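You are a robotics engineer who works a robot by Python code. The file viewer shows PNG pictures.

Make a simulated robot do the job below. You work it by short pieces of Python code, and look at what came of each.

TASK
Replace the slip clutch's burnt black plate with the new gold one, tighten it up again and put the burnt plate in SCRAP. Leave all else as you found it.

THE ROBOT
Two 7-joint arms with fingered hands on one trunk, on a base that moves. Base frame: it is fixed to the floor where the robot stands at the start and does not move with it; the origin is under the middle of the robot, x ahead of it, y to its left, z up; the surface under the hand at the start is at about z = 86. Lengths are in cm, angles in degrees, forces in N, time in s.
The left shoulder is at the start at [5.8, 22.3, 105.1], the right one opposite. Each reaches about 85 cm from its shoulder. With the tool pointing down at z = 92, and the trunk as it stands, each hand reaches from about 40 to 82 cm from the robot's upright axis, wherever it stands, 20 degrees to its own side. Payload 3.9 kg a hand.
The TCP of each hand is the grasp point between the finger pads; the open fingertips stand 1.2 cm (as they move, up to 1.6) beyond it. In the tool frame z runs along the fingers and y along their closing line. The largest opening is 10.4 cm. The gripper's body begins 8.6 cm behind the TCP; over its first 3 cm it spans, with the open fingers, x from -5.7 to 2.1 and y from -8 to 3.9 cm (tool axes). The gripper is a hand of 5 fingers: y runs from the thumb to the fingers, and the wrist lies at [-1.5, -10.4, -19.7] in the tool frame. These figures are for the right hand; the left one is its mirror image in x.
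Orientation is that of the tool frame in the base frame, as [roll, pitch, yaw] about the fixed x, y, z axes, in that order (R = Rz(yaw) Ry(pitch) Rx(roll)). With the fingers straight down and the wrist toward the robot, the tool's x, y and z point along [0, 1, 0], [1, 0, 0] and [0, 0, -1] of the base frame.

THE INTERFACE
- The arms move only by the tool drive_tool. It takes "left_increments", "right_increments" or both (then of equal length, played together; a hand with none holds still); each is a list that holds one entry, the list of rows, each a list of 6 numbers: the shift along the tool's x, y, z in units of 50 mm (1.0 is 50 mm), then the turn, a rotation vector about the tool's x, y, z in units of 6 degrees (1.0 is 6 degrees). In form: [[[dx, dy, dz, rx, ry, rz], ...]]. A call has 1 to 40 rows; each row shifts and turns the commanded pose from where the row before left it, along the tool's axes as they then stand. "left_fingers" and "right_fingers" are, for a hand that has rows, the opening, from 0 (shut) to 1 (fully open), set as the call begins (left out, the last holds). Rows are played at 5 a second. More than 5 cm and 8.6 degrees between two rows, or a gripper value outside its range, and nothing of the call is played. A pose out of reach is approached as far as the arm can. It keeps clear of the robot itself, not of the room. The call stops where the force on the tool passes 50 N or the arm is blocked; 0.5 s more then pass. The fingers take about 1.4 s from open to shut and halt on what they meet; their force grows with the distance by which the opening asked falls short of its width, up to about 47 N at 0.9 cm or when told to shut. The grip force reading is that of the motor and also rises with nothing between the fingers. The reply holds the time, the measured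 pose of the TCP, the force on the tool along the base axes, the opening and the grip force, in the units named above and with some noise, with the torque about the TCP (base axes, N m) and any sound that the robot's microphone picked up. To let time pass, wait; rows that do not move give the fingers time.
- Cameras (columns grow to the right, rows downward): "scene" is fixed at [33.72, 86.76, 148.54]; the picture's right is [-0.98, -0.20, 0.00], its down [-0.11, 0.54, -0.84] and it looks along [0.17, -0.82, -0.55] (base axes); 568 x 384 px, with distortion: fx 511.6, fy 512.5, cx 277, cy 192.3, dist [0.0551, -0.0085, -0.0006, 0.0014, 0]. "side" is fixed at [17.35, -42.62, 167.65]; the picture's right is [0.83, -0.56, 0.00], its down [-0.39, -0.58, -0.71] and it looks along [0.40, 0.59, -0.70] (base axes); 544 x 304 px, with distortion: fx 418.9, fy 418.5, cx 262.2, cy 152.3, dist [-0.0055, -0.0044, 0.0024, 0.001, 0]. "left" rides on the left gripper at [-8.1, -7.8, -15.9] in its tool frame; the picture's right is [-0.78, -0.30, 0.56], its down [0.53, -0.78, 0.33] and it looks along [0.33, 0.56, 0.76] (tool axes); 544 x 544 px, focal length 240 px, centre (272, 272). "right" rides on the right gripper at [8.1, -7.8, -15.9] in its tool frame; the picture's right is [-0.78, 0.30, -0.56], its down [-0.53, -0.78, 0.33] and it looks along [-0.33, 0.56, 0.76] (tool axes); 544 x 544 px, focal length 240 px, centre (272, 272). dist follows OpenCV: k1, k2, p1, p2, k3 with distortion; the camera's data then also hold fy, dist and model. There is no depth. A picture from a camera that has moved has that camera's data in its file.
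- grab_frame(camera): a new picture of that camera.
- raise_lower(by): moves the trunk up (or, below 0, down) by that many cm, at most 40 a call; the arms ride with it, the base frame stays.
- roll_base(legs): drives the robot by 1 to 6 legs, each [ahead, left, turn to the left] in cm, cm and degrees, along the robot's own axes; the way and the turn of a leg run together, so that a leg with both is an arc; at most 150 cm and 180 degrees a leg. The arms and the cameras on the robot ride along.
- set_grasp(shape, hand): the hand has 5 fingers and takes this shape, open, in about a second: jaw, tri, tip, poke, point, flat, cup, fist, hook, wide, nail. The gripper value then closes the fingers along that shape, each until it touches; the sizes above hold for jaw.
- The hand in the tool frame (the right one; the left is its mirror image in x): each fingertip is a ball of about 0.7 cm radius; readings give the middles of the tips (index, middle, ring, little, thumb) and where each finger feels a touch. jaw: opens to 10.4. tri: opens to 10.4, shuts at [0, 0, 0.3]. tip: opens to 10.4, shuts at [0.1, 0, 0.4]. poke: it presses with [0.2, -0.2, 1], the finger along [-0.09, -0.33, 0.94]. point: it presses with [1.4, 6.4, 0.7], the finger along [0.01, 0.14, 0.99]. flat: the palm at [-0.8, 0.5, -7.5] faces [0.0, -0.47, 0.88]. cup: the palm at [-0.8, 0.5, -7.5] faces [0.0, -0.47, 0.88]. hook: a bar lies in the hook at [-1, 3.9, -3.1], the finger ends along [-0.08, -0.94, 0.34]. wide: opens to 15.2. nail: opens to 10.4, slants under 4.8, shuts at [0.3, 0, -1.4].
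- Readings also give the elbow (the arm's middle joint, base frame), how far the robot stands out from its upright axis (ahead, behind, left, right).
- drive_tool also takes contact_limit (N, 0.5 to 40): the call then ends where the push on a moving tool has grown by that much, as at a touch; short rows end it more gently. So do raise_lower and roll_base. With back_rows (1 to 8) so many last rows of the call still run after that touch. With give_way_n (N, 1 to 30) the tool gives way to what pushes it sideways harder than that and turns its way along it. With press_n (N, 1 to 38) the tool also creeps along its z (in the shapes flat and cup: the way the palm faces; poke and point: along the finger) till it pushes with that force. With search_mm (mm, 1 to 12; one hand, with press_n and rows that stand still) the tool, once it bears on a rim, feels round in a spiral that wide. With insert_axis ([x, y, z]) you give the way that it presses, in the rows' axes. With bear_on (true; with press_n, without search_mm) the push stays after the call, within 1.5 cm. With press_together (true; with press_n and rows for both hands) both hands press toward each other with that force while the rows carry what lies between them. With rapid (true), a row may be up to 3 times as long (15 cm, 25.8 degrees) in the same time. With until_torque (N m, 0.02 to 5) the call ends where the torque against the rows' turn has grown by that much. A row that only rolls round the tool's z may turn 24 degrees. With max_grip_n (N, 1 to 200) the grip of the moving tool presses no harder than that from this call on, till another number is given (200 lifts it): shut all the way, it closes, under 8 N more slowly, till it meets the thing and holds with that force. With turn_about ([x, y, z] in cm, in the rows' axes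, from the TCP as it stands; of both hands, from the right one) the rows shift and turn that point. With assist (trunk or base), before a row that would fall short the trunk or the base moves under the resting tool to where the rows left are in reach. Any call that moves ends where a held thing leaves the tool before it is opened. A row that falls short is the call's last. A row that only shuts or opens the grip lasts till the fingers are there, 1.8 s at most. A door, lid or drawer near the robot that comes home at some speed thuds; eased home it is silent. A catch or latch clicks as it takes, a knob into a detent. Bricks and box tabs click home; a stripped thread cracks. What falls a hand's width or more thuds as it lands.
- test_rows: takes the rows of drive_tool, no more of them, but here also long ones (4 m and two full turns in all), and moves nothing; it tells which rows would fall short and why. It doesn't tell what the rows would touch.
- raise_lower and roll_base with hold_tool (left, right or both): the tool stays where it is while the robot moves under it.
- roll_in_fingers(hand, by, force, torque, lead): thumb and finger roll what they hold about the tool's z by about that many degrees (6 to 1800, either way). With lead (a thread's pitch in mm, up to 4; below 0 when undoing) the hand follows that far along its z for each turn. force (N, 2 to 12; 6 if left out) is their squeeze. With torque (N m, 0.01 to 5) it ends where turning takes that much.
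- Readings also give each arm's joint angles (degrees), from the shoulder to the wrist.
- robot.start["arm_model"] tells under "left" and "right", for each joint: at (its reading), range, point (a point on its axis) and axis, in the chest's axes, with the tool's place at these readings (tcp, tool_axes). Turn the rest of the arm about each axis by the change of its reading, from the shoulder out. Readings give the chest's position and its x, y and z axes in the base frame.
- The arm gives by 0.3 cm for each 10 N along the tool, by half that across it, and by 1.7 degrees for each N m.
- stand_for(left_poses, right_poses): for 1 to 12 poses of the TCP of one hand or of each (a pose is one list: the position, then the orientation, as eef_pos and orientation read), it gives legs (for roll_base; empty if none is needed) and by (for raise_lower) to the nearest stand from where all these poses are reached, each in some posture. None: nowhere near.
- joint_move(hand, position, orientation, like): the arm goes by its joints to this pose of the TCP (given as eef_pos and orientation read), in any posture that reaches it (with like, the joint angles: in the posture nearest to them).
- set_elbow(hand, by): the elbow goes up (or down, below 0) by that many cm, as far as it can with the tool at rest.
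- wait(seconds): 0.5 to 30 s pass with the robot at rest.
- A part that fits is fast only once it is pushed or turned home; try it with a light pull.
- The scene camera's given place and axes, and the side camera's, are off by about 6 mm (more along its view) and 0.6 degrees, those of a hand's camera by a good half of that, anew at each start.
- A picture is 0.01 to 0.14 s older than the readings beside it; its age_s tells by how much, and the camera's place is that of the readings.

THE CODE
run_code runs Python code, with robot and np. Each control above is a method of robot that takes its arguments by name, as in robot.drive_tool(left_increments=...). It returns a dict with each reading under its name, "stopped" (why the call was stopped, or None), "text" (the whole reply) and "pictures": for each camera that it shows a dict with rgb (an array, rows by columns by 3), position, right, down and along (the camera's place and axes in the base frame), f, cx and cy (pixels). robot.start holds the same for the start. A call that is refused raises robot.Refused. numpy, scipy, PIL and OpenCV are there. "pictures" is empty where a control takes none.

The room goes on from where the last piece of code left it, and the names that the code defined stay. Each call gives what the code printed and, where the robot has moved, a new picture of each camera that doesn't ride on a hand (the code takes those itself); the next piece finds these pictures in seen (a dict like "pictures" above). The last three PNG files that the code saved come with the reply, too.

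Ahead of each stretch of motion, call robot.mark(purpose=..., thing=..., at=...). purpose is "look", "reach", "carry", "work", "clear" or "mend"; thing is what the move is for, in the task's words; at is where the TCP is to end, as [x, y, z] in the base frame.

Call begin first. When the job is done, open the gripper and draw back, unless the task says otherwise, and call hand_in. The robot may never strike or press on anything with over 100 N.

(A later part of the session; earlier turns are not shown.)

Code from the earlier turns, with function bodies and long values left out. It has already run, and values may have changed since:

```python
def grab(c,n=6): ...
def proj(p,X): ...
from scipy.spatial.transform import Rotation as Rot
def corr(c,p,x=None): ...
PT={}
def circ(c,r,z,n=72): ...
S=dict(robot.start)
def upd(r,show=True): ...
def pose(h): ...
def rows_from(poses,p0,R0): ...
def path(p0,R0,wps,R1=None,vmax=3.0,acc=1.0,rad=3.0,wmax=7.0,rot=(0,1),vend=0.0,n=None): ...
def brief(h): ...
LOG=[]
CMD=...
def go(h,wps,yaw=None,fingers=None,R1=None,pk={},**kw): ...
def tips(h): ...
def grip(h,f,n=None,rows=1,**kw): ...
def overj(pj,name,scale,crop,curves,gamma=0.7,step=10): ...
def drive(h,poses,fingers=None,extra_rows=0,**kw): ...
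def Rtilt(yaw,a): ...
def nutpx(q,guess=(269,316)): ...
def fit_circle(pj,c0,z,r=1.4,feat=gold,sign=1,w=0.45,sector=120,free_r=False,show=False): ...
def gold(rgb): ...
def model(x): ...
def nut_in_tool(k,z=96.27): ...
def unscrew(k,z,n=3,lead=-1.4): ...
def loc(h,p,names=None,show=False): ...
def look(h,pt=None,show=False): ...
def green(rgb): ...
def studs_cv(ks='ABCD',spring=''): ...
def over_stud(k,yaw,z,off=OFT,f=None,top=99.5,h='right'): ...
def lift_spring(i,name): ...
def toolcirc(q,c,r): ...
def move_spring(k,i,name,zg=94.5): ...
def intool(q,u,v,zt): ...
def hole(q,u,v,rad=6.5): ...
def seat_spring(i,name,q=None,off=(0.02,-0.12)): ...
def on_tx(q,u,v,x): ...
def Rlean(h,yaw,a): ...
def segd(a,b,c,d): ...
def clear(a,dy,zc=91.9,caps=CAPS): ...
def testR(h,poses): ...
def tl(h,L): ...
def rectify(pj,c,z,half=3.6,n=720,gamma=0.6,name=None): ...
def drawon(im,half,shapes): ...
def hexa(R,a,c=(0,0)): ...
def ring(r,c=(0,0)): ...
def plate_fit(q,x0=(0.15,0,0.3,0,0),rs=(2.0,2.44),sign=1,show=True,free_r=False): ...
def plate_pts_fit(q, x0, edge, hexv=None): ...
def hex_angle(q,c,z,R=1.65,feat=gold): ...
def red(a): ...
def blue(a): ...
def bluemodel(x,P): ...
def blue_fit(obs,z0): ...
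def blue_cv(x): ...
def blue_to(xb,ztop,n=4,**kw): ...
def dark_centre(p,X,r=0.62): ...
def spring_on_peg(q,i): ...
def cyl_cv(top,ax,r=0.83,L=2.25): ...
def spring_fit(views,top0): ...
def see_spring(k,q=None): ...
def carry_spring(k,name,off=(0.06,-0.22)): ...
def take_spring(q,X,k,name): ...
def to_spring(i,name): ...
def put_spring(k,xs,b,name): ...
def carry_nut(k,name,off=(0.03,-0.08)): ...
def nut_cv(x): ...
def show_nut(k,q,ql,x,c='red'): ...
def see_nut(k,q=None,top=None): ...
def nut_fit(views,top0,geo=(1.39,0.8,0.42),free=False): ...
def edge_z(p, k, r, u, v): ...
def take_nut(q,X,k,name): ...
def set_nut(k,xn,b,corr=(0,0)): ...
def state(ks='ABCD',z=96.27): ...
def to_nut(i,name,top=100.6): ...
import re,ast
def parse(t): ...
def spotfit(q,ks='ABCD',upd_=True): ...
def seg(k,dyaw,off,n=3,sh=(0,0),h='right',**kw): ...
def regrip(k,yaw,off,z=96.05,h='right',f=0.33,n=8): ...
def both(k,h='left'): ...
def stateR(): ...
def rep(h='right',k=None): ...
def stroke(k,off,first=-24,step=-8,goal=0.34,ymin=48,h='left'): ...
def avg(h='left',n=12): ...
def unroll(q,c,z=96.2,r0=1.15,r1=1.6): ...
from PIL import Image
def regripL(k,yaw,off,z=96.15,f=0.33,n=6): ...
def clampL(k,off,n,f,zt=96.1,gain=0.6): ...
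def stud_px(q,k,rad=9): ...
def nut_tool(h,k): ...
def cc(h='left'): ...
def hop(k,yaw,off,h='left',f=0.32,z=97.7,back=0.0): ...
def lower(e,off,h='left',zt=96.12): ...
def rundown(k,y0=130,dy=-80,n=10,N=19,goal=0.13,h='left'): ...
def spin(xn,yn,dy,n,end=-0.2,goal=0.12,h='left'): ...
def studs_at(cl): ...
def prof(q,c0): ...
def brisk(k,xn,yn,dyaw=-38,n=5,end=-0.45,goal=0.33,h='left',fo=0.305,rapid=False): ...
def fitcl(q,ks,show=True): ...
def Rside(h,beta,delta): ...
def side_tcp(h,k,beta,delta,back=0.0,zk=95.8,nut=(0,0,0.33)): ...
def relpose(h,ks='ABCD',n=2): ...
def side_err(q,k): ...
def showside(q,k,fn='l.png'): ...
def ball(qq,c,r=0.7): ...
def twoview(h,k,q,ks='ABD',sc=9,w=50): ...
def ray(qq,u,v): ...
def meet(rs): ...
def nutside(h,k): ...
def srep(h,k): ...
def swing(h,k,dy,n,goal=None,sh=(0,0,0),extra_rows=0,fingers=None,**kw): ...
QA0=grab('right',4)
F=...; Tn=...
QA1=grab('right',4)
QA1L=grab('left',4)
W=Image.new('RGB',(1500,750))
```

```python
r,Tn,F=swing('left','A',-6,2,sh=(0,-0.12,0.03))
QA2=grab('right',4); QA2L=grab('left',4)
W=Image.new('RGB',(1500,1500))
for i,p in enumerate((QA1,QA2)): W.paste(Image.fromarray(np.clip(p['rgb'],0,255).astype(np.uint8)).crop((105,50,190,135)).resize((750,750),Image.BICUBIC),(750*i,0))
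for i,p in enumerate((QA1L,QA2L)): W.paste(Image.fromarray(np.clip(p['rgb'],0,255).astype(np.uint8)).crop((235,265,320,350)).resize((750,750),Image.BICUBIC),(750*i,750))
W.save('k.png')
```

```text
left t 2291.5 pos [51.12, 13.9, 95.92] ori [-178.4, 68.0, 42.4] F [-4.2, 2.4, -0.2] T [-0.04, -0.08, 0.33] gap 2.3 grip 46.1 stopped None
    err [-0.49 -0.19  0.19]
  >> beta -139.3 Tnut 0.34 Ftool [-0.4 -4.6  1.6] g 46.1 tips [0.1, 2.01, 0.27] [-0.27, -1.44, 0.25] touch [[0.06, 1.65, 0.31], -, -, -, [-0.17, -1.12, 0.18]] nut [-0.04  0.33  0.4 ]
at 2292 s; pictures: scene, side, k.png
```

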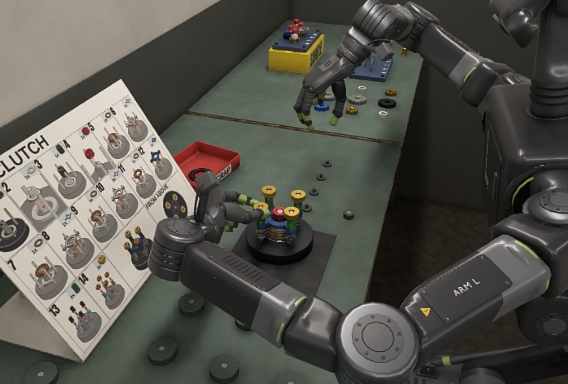

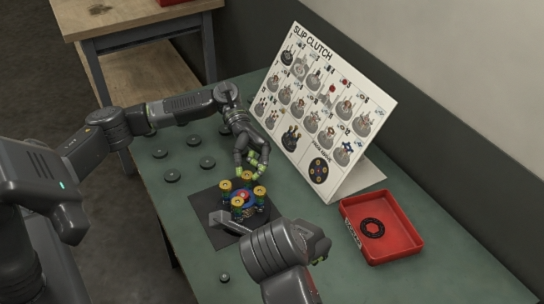

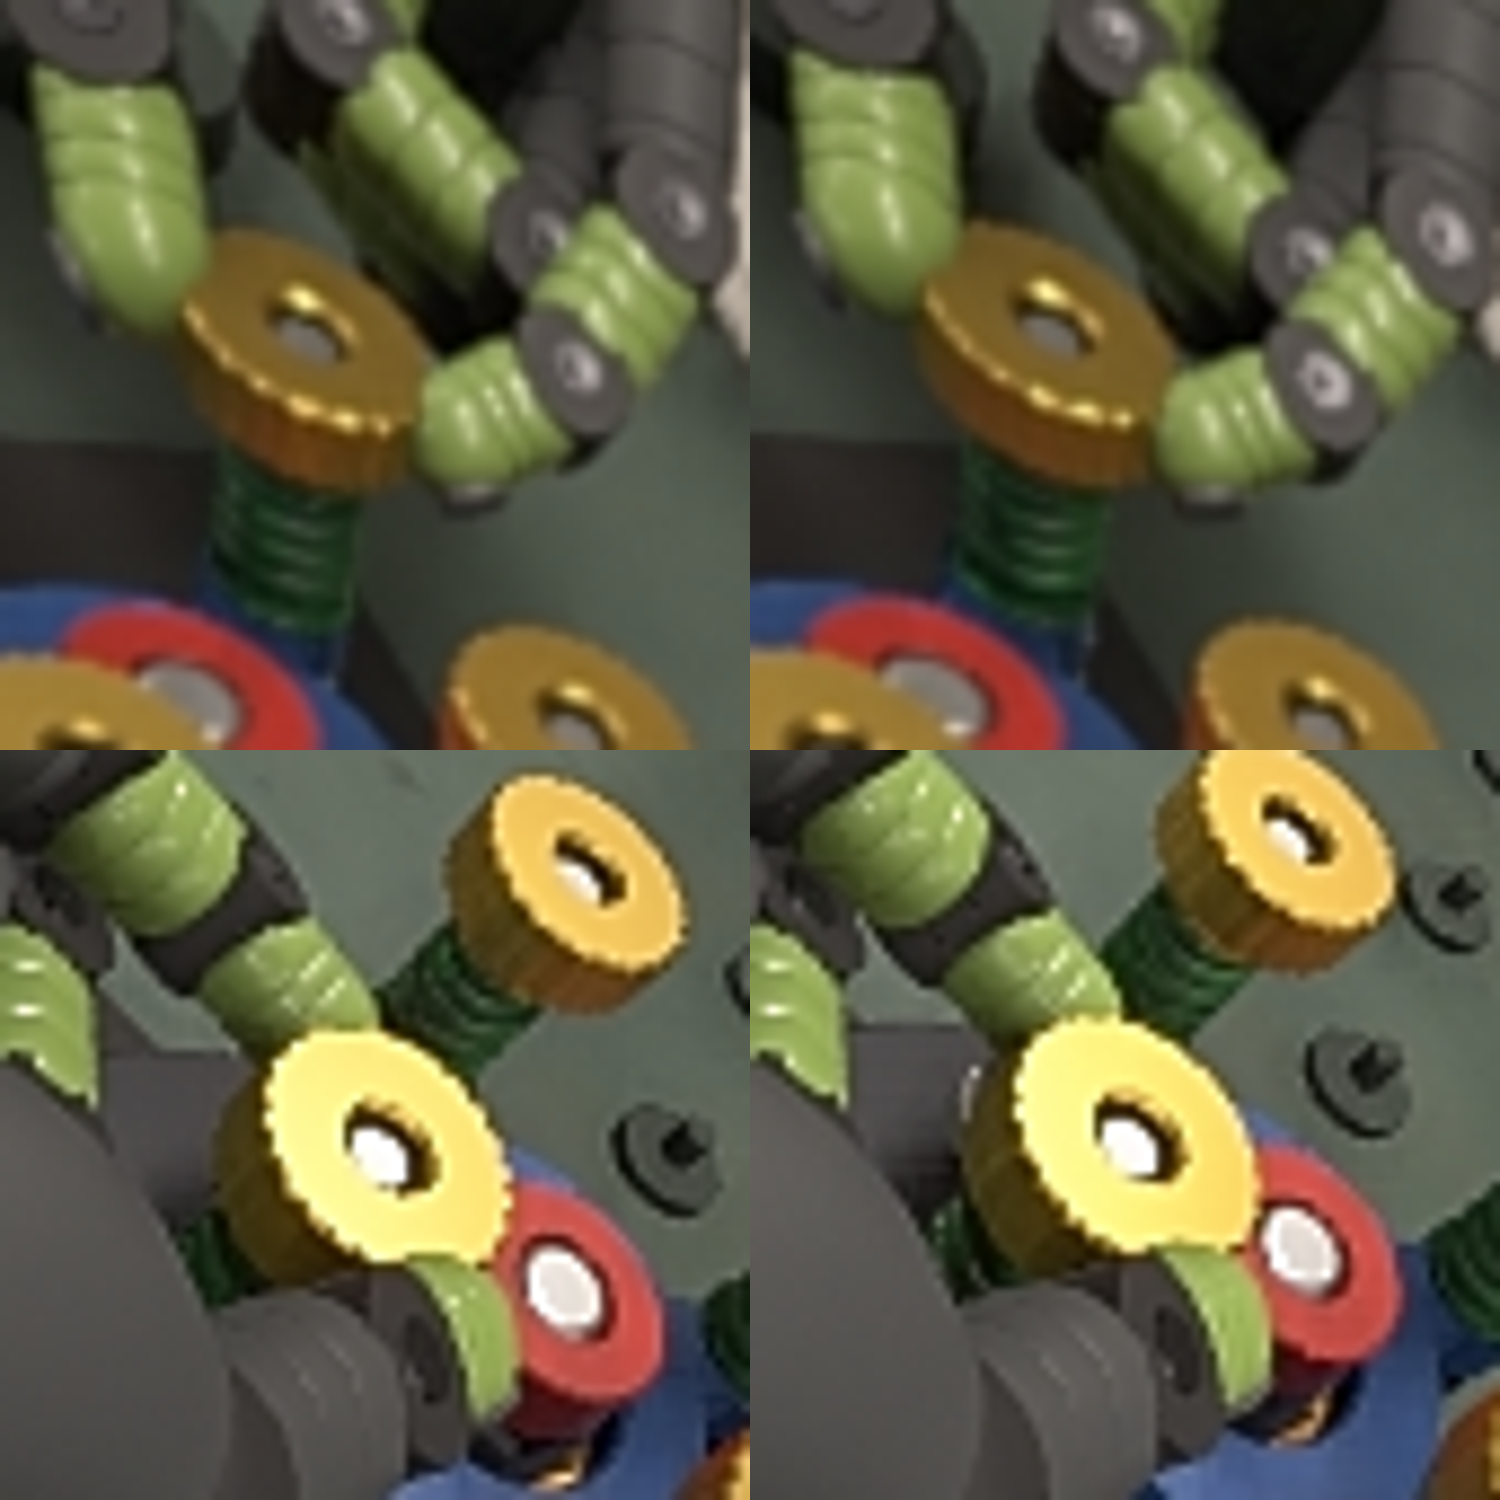

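```python
r,Tn,F=swing('left','A',13,4,sh=(0,0.1,0))
best=0
for i in range(4):
    if Tn<-0.19 or np.linalg.norm(F)>9.5 or Tn>best+0.06 and i>0: break
    best=min(best,Tn)
    r,Tn,F=swing('left','A',4,1,sh=tuple(np.clip(F*0.015,-0.08,0.08)*(np.abs(F)>3)))
QA3=grab('right',4)
W=Image.new('RGB',(1500,750))
for i,p in enumerate((QA2,QA3)): W.paste(Image.fromarray(np.clip(p['rgb'],0,255).astype(np.uint8)).crop((105,50,190,135)).resize((750,750),Image.BICUBIC),(750*i,0))
W.save('k.png')
```

```text
left t 2292.8 pos [50.92, 14.0, 96.07] ori [-178.1, 67.9, 54.7] F [-10.0, 3.3, 0.4] T [-0.01, 0.08, -0.06] gap 2.47 grip 46.1 stopped None
    err [-0.71 -0.08  0.34]
  >> beta -127.4 Tnut -0.03 Ftool [ -1.5 -10.    3. ] g 46.1 tips [0.07, 2.14, 0.16] [0.16, -1.32, 0.06] touch [[0.02, 1.82, 0.12], -, -, -, [0.06, -0.89, 0.21]] nut [0.09 0.47 0.47]
at 2293 s; pictures: scene, side, k.png
```

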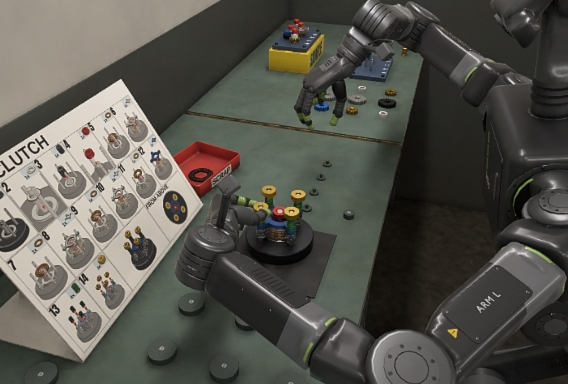

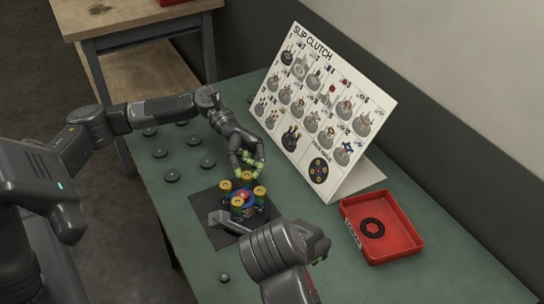

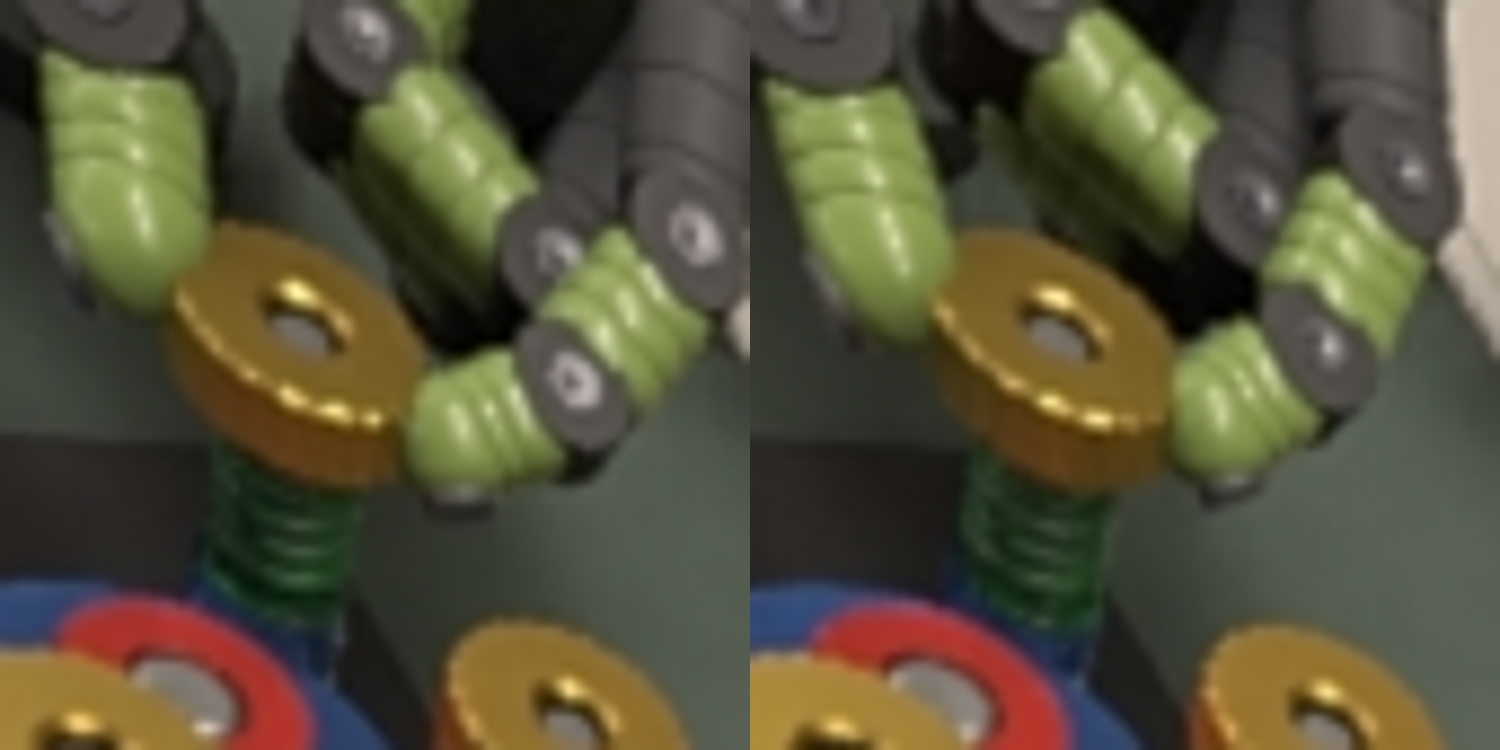

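```python
r,Tn,F=swing('left','A',4,2,fingers=0.055,max_grip_n=34)
best=Tn
for i in range(4):
    if Tn<-0.19 or np.linalg.norm(F)>9.5 or Tn>best+0.06: break
    best=min(best,Tn)
    r,Tn,F=swing('left','A',3.5,1,sh=tuple(np.clip(F*0.015,-0.08,0.08)*(np.abs(F)>3)))
QA3=grab('right',4)
W=Image.new('RGB',(1500,750))
for i,p in enumerate((QA2,QA3)): W.paste(Image.fromarray(np.clip(p['rgb'],0,255).astype(np.uint8)).crop((105,50,190,135)).resize((750,750),Image.BICUBIC),(750*i,0))
W.save('k.png')
```

```text
left t 2294.1 pos [51.01, 13.79, 96.21] ori [-177.6, 67.9, 59.0] F [-9.0, 4.3, 0.9] T [0.04, 0.11, -0.22] gap 2.35 grip 34.8 stopped None
    err [-0.61 -0.3   0.48]
  >> beta -123.6 Tnut -0.19 Ftool [-1.2 -9.9  1. ] g 34.8 tips [0.01, 2.15, 0.35] [0.09, -1.5, 0.19] touch [[-0.05, 1.71, 0.24], -, -, -, [0.16, -0.91, 0.17]] nut [0.26 0.25 0.44]
at 2294 s; pictures: scene, side, k.png
```

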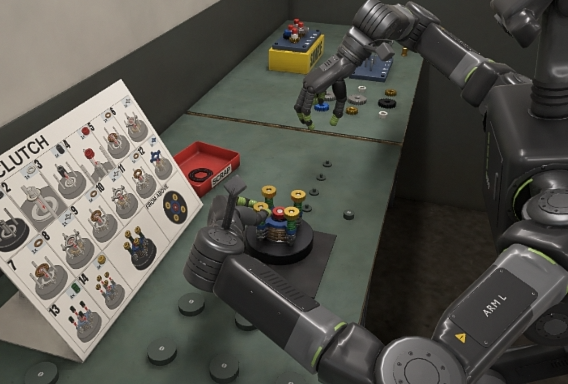

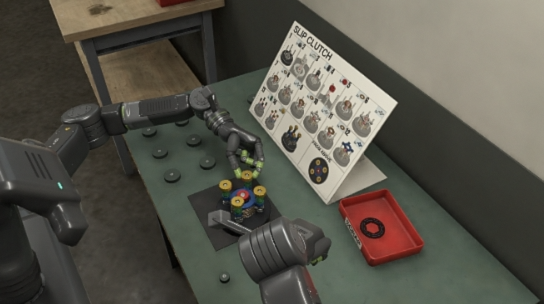

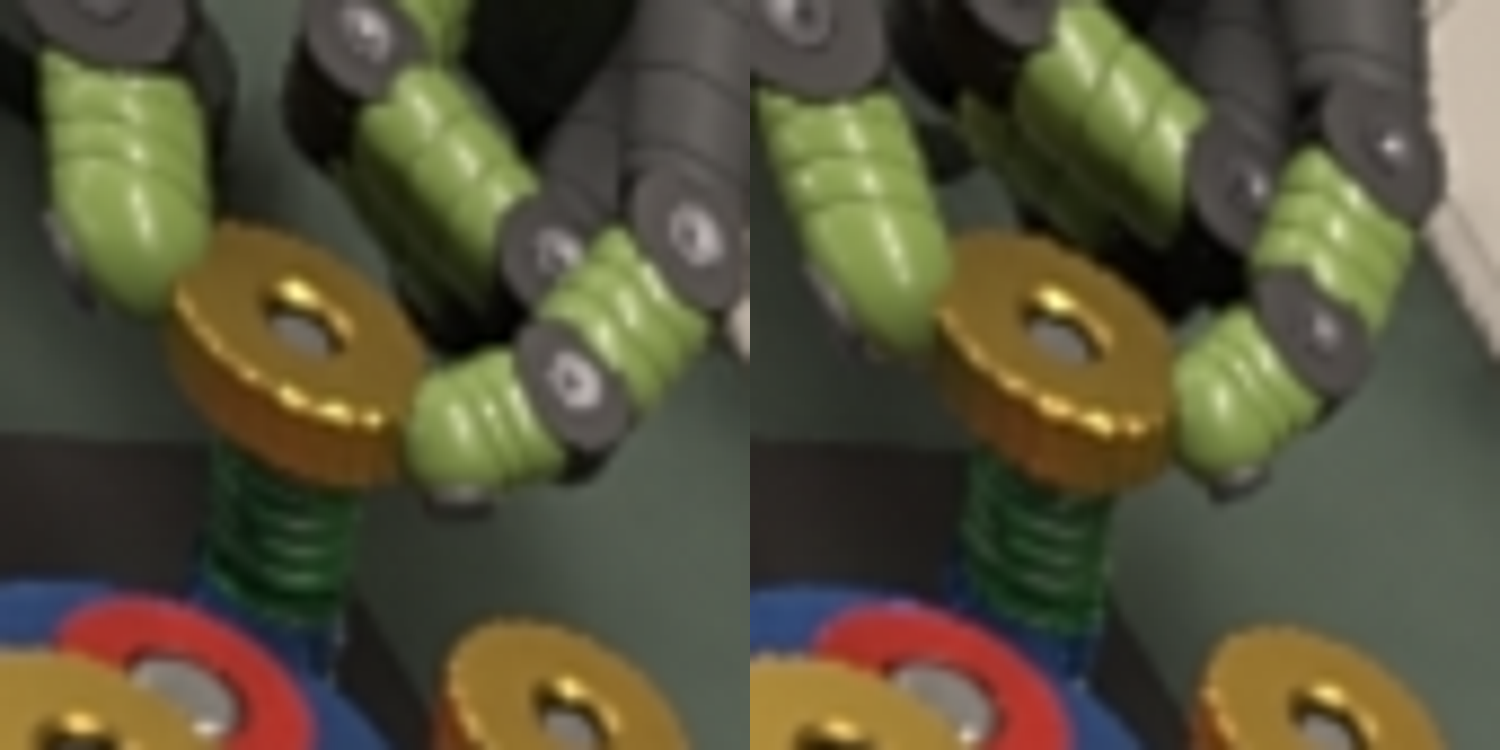

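```python
robot.mark(purpose="clear", thing="first thumb nut", at=[52.5,19.5,98.6])
p0,R0=CMD['left']
t,R1=side_tcp('left','A',-104,24,back=6.5)
ps=[(p0,R0)]*2+path(p0,R0,[p0-R0[:,2]*3.0,t],R1,vmax=1.5,acc=0.4,rad=1.5,rot=(0.3,1.0),n=8)
drive('left',ps,0.36,max_grip_n=20)
robot.mark(purpose="reach", thing="third thumb nut to tighten", at=[50.8,7.75,95.9])
p0,R0=CMD['right']
t,R1=side_tcp('right','B',121,22,back=5.5)
ps=path(p0,R0,[[50,-3,101],t],R1,vmax=1.8,acc=0.5,rad=4,rot=(0.0,0.95),n=18)
tx=robot.test_rows(right_increments=[rows_from(ps,p0,R0)])['text']; print(tx[:200])
if tx.startswith('every'):
    drive('right',ps,0.34,extra_rows=1,max_grip_n=20)
    r=upd(robot.set_grasp(shape='tip',hand='right')); LOG.append(r['text']); brief('right'); print(S['right_elbow'],S['right_joint angles'])
for h,fn in (('left','l.png'),('right','r.png')):
    p=grab(h,2); qq=corr(h,p); qq['rgb']=p['rgb']; u0,v0=proj(qq,PT['O'])[0]
    overj(qq,fn,5,(int(u0-90),int(v0-90),int(u0+90),int(v0+90)),[(PT[k],'cyan') for k in 'ABCDO']+[(circ(PT[k],1.39,96.22),'red') for k in 'ABCD'])
```

```text
left t 2298.4 pos [52.42, 19.12, 98.84] ori [-178.6, 65.7, 76.6] F [-0.3, -0.5, -0.4] T [-0.02, -0.01, 0.03] gap 3.99 grip 0.0 stopped None
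    err [-0.14 -0.33  0.26]
every row is in reach
right fingertips at the last pose, as now bent (base frame): [[55.4, 4.9, 98.7], [55.6, 4.3, 97.1], [56.2, -2.6, 97.8], [56.6, -3.4, 97.0], [51.2, 1.9, 98.0]]
right t 2302.3 pos [53.68, 2.94, 98.11] ori [-179.7, -68.1, 120.9] F [0.3, 1.2, -0.2] T [0.03, -0.01, 0.01] gap 3.71 grip 0.0 stopped None
    err [ 0.1  -0.17  0.13]
right t 2303.2 pos [53.66, 2.93, 98.13] ori [-180.0, -68.0, 121.1] F [0.2, -0.3, -0.4] T [-0.03, -0.02, -0.03] gap 10.2 grip 0.1 stopped None
[32.85, -39.04, 97.51] [82.2, 34.1, -64.8, 86.6, -57.0, 46.2, -153.4]
at 2303 s; pictures: scene, side, l.png, r.png
```

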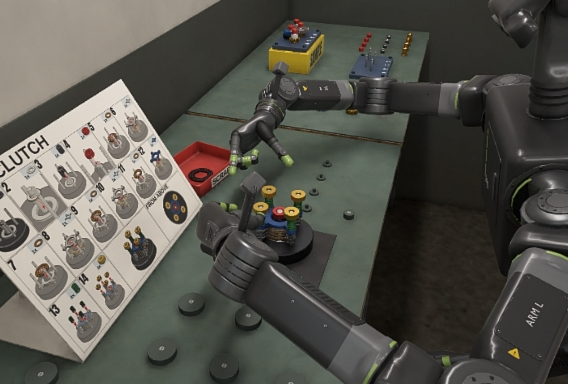

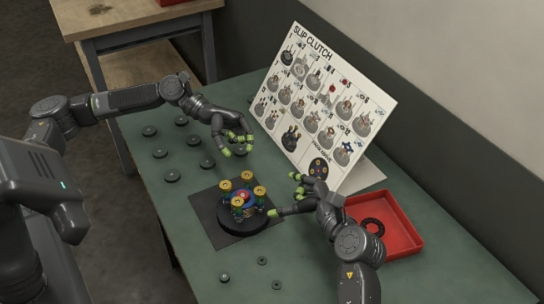

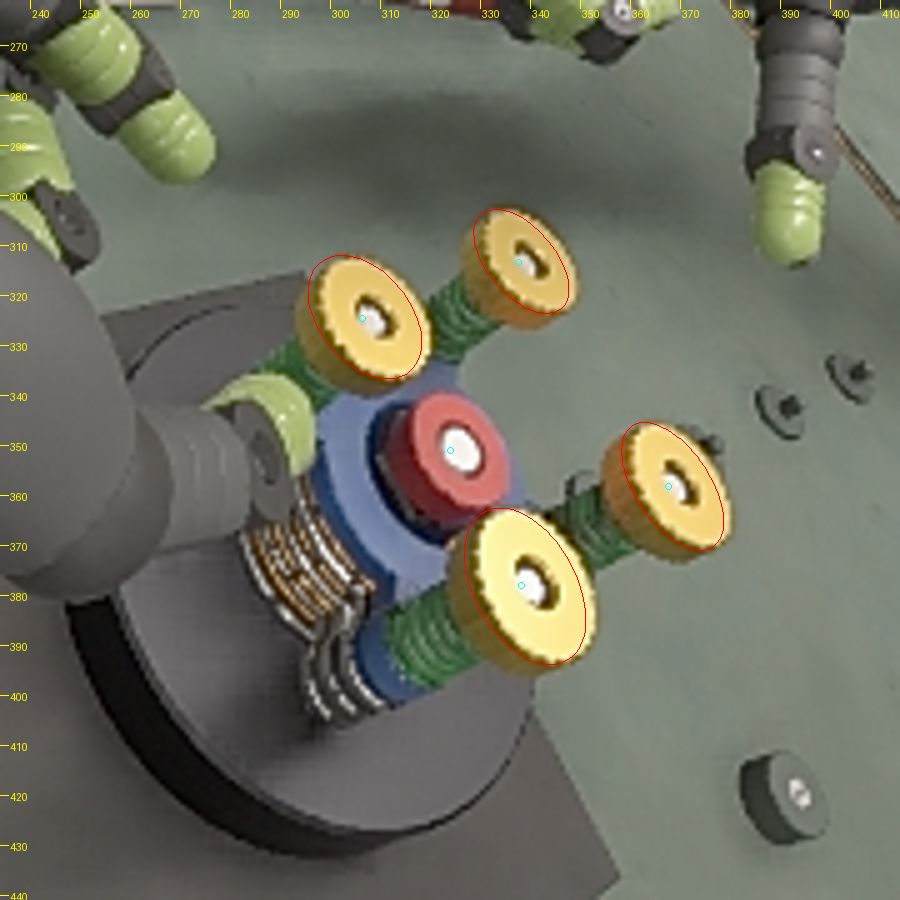

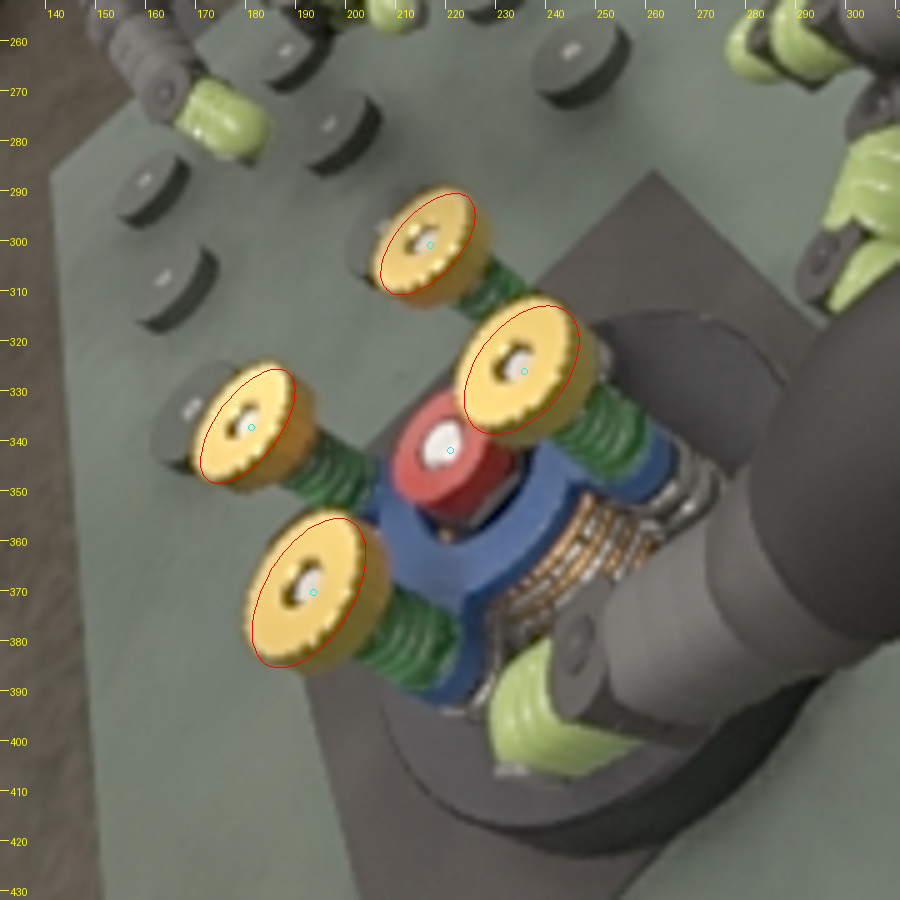

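```python
def side_in(h,k,beta,delta,f=0.35,n=7,g=0.8,zk=95.8):
    t,R1=side_tcp(h,k,beta,delta,zk=zk); er=pose(h)[0]-CMD[h][0]
    go(h,[t-g*er],R1=R1,fingers=f,pk=dict(vmax=1.0,acc=0.35,n=n),extra_rows=1)
    print('    nut in tool by readings',np.round(nutside(h,k),2),'elbow',S[h+'_elbow']); tips(h)
def sideviews(h,k,sc=9,w=50):
    p,R=pose(h); T=[p+R@np.array(S[h+'_fingertips'][i]) for i in (0,4)]; Q={}
    for c,fn in (('left','l.png'),('right','r.png')):
        pp=grab(c,3); qq=corr(c,pp); qq['rgb']=pp['rgb']; u0,v0=proj(qq,PT[k])[0]; Q[c]=qq
        overj(qq,fn,sc,(int(u0-w),int(v0-w),int(u0+w),int(v0+w)),[(ball(qq,t),'cyan') for t in T]+[(circ(PT[k],1.39,96.22),'red'),(circ(PT[k],1.39,95.4),'magenta')])
    return Q
side_in('right','B',121,22)
Q=sideviews('right','B')
```

```text
right t 2305.1 pos [50.82, 7.54, 95.94] ori [-179.7, -68.0, 120.9] F [-0.9, 1.0, 0.7] T [-0.01, -0.03, 0.03] gap 3.54 grip 0.1 stopped None
    err [-0.07 -0.09  0.13]
    nut in tool by readings [-0.06  0.09  0.23] elbow [33.49, -37.8, 96.72]
    tips [-0.02, 2.48, 0.38] [-0.01, -2.71, 0.33] touch [] []
at 2305 s; pictures: scene, side, l.png, r.png
```

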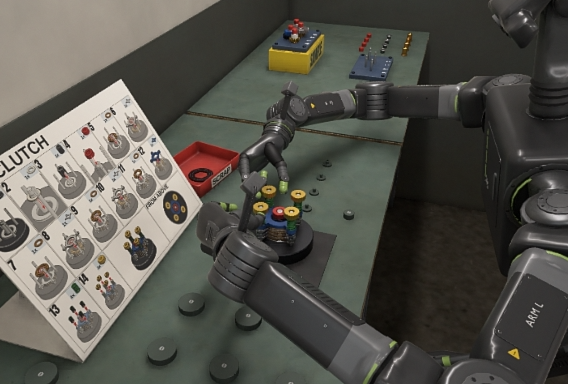

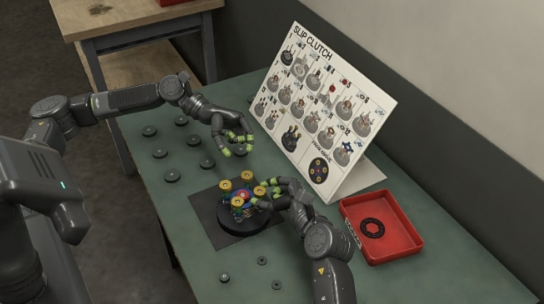

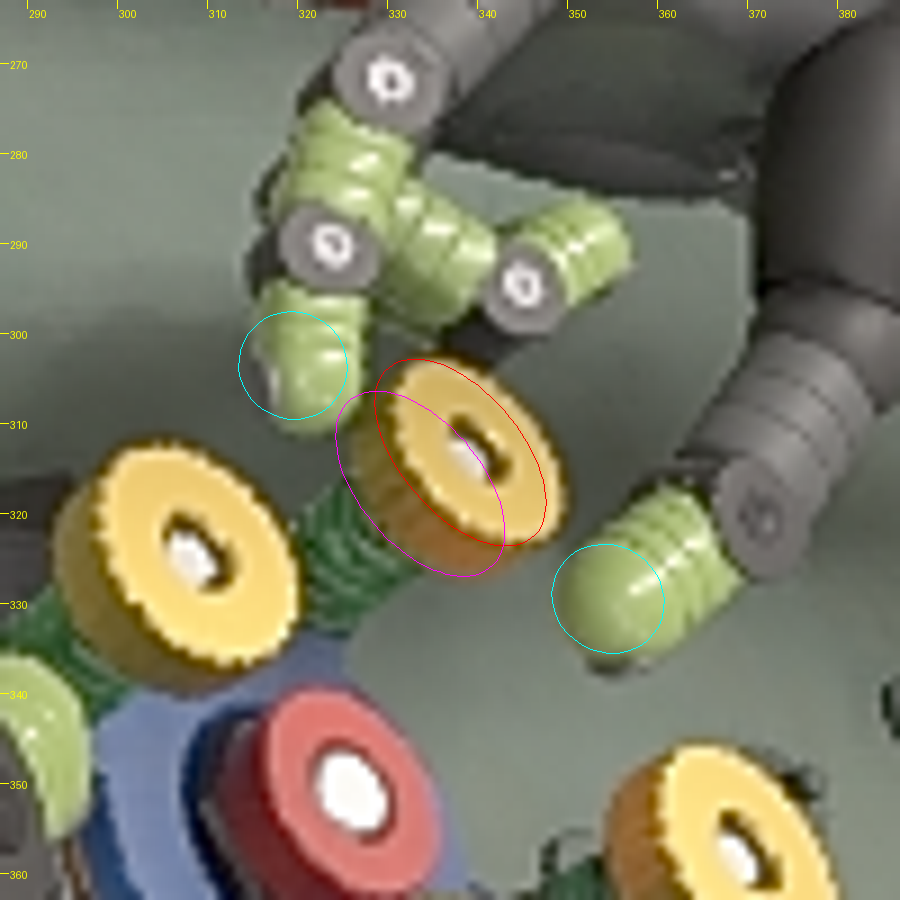

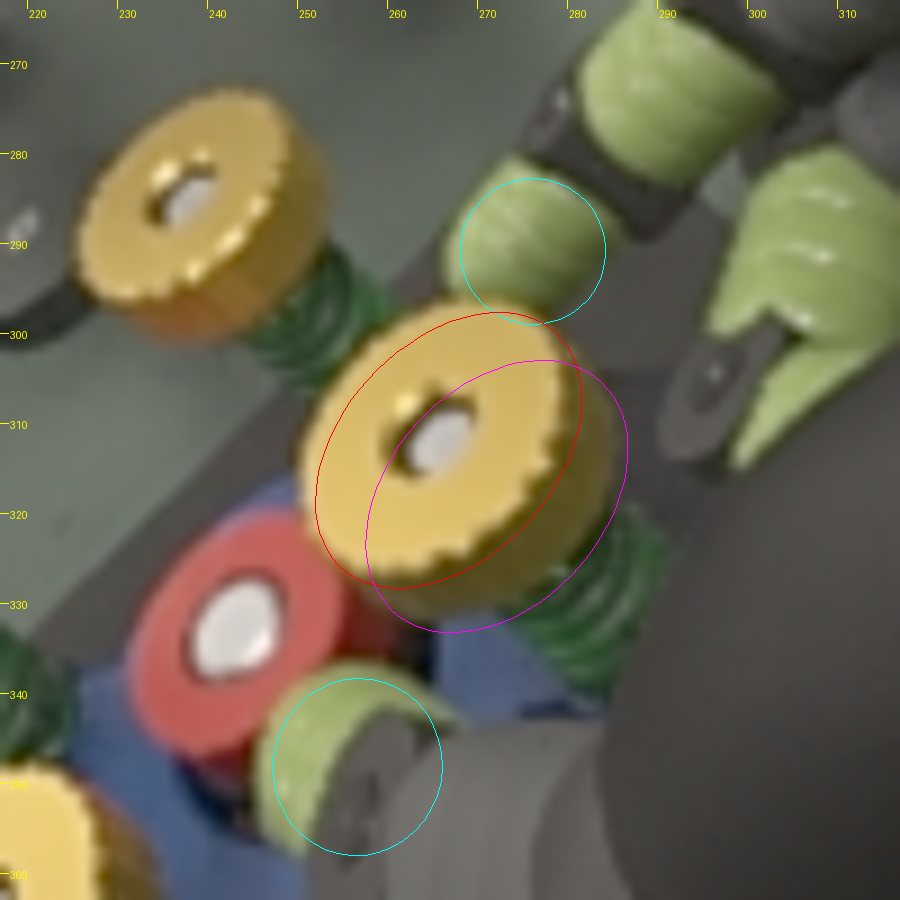

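```python
def tri3(Q,nut,idx,thb,h):
    P=[meet([ray(Q['left'],*a[0]),ray(Q['right'],*a[1])]) for a in (nut,idx,thb)]
    for n,(X,e) in zip(('nut top','index','thumb'),P): print('   ',n,np.round(X,2),e)
    d=P[0][0]-[0,0,0.42]-(P[1][0]+P[2][0])/2; print('    nut - mid of tips',np.round(d,2),'in tool',np.round(pose(h)[1].T@d,2)); return d
d=tri3(Q,((339.6,312.8),(264.8,311.8)),((321.2,304.8),(274.6,290.2)),((354.8,329.8),(255.5,345.8)),'right')
if np.linalg.norm(d)<0.4:
    p0,R0=CMD['right']
    drive('right',[(p0+0.7*d,R0)],0.055,extra_rows=3,max_grip_n=34); Tn,F=srep('right','B')
```

```text
nut top [50.73  7.75 96.4 ] [0.01, 0.01]
    index [52.61  9.15 95.92] [0.09, 0.09]
    thumb [48.35  6.55 95.92] [0.05, 0.05]
    nut - mid of tips [ 0.25 -0.1   0.06] in tool [-0.02  0.16 -0.22]
right t 2306.4 pos [50.91, 7.46, 95.82] ori [-179.7, -68.0, 120.9] F [-3.2, -0.2, 0.2] T [0.03, -0.01, 0.02] gap 1.89 grip 34.2 stopped None
    err [-0.15 -0.1  -0.03]
  >> beta 121.2 Tnut 0.01 Ftool [ 0.7 -2.8  1.3] g 34.2 tips [0.04, 1.83, 0.38] [-0.03, -1.74, 0.27] touch [[-0.05, 1.41, 0.4], -, -, -, [0.0, -1.23, 0.26]] nut [0.1  0.05 0.29]
at 2306 s; pictures: scene, side
```

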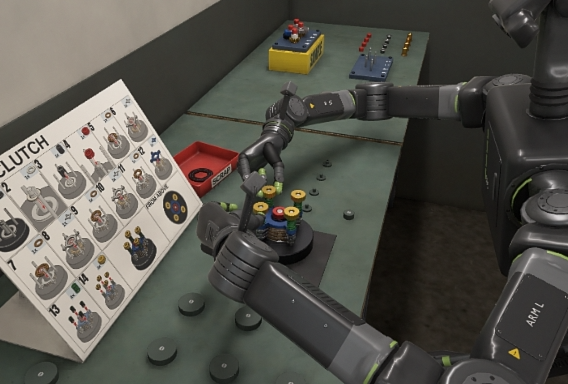

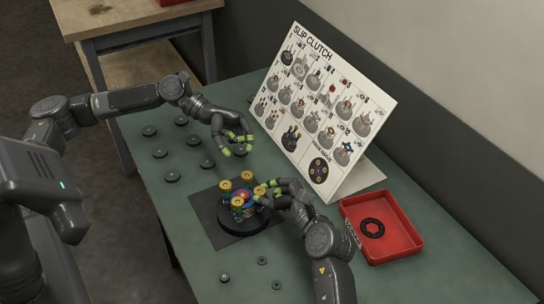

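```python
robot.mark(purpose="work", thing="third thumb nut to tighten", at=[50.9,7.5,95.9])
r,Tn,F=swing('right','B',-12,4,sh=(0,-0.05,0))
for i in range(3):
    if Tn>0.42 or np.linalg.norm(F)>9: break
    Tp=Tn
    r,Tn,F=swing('right','B',-6,2,sh=tuple(np.clip(F*0.015,-0.08,0.08)*(np.abs(F)>3)))
    if Tn>0.2 and Tn<Tp+0.02: break
print(S['right_elbow'],S['right_joint angles'])
Q=sideviews('right','B')
```

```text
right t 2307.6 pos [50.92, 7.55, 95.94] ori [-178.5, -68.1, 107.8] F [-2.8, 1.1, -0.5] T [0.04, 0.0, 0.01] gap 1.89 grip 34.4 stopped None
    err [-0.03  0.03  0.09]
  >> beta 109.4 Tnut 0.00 Ftool [ 0.2 -2.3  2. ] g 34.4 tips [0.04, 1.83, 0.38] [0.02, -1.67, 0.21] touch [[-0.06, 1.59, 0.39], -, -, -, [0.01, -1.35, 0.31]] nut [-0.05 -0.05  0.26]
right t 2308.5 pos [50.87, 7.53, 95.96] ori [-178.9, -68.1, 102.4] F [-1.6, 3.3, 0.5] T [-0.05, -0.01, 0.04] gap 1.89 grip 33.3 stopped None
    err [-0.05  0.02  0.11]
  >> beta 103.6 Tnut 0.04 Ftool [ 1.8 -0.8  3.1] g 33.3 tips [0.04, 1.83, 0.38] [0.02, -1.67, 0.21] touch [[0.03, 1.49, 0.37], -, -, -, [-0.04, -1.2, 0.24]] nut [-0.06 -0.02  0.27]
right t 2309.3 pos [50.82, 7.47, 96.0] ori [-179.8, -68.0, 97.1] F [-4.1, 0.9, -0.6] T [-0.04, 0.03, 0.06] gap 1.91 grip 33.5 stopped None
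    err [-0.06 -0.08  0.17]
  >> beta 97.3 Tnut 0.05 Ftool [-0.  -4.   1.5] g 33.5 tips [0.04, 1.83, 0.38] [0.02, -1.67, 0.21] touch [[-0.04, 1.53, 0.37], -, -, -, [0.02, -1.17, 0.4]] nut [-0.08  0.01  0.33]
right t 2310.0 pos [50.78, 7.46, 96.02] ori [-179.0, -67.9, 90.2] F [-1.9, 2.0, -0.1] T [0.01, 0.03, 0.04] gap 1.9 grip 33.8 stopped None
    err [-0.01 -0.08  0.19]
  >> beta 91.3 Tnut 0.03 Ftool [ 0.7 -1.9  1.9] g 33.8 tips [0.04, 1.83, 0.38] [-0.1, -1.66, 0.22] touch [[-0.02, 1.42, 0.38], -, -, -, [0.0, -1.18, 0.36]] nut [-0.1   0.02  0.35]
[31.88, -40.2, 97.08] [80.7, 36.6, -74.1, 116.6, -142.8, 37.3, -60.6]
at 2310 s; pictures: scene, side, l.png, r.png
```

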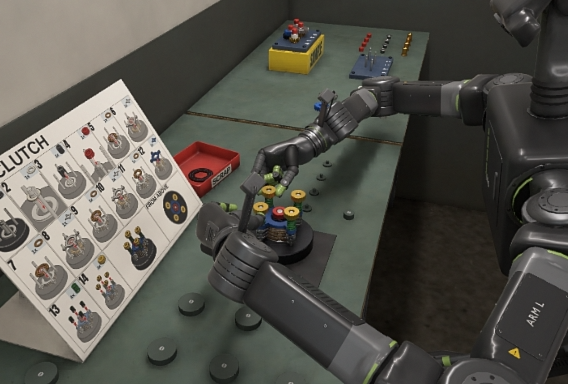

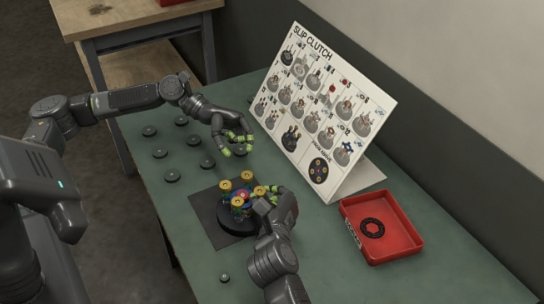

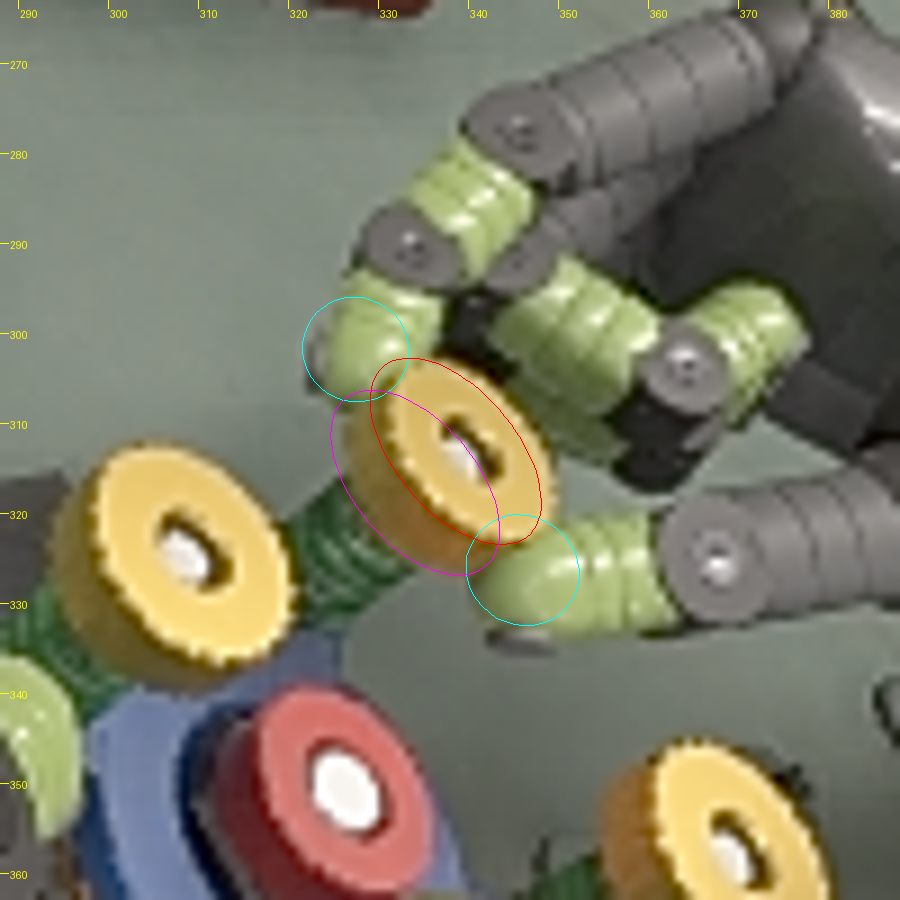

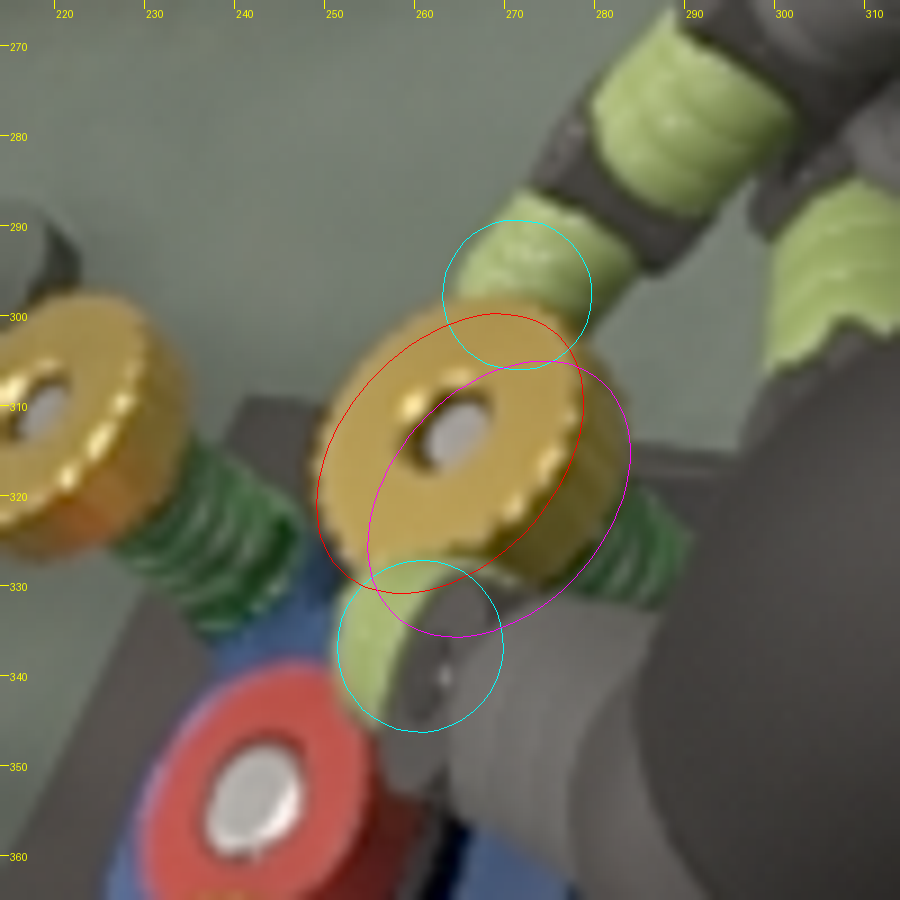

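```python
def reswing(h,k,beta,delta,N=34,f=0.055,fo=0.31,nut=(0,0.0,0.33),n=None):
    """open, swing back about the nut, centre, pinch"""
    p0,R0=CMD[h]; b0=np.degrees(np.arctan2(R0[1,2],R0[0,2])); o=np.array([0,0,0.35]); c=p0+R0@o
    db=(beta-b0+180)%360-180; n=n or max(2,int(np.ceil(abs(db)/6))); ps=[(p0,R0)]
    for fr in np.arange(1,n+1)/n:
        R=Rside(h,b0+db*fr,delta); ps.append((c-R@o,R))
    drive(h,ps,fo)
    e=nutside(h,k)-np.array(nut); print('    off',np.round(e,2)); p0,R0=CMD[h]
    drive(h,[(p0+R0@np.clip(e*0.7,-0.3,0.3),R0)],f,extra_rows=3,max_grip_n=N); return srep(h,k)
Tn,F=reswing('right','B',125,22)
r,Tn,F=swing('right','B',-30,10,goal=0.2)
if r['stopped']: CMD['right']=(pose('right')[0],Rside('right',np.degrees(np.arctan2(pose('right')[1][1,2],pose('right')[1][0,2])),22))
Q=sideviews('right','B')
```

```text
right t 2312.9 pos [50.87, 7.61, 96.01] ori [-179.3, -68.1, 124.6] F [-0.9, -0.1, 0.7] T [0.04, 0.01, 0.01] gap 3.29 grip 0.1 stopped None
    err [-0.1   0.01  0.18]
    off [-0.14  0.02 -0.11]
right t 2314.1 pos [51.07, 7.47, 95.91] ori [-179.1, -68.0, 124.3] F [-1.2, -0.3, 0.3] T [0.05, -0.04, 0.04] gap 2.01 grip 34.2 stopped None
    err [ 0.03 -0.05  0.14]
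  >> beta 125.3 Tnut 0.04 Ftool [ 0.4 -1.2  0.3] g 34.2 tips [0.09, 1.78, 0.38] [0.06, -1.72, 0.2] touch [[0.01, 1.42, 0.4], -, -, -, [0.02, -1.17, 0.2]] nut [ 0.04 -0.07  0.4 ]
right t 2315.9 pos [50.74, 7.43, 95.97] ori [-178.2, -68.1, 108.6] F [-3.5, 0.2, 0.9] T [-0.01, 0.02, 0.16] gap 2.0 grip 34.6 stopped stopped in row 7 (right hand): the torque grew by the amount asked; the commanded pose is now the measured one
  >> beta 110.5 Tnut 0.15 Ftool [ 1.3 -3.2  1. ] g 34.6 tips [0.06, 2.02, 0.4] [-0.17, -1.51, 0.2] touch [[0.03, 1.58, 0.43], -, -, -, [-0.13, -1.11, 0.2]] nut [-0.05  0.16  0.32]
at 2316 s; pictures: scene, side, l.png, r.png
```

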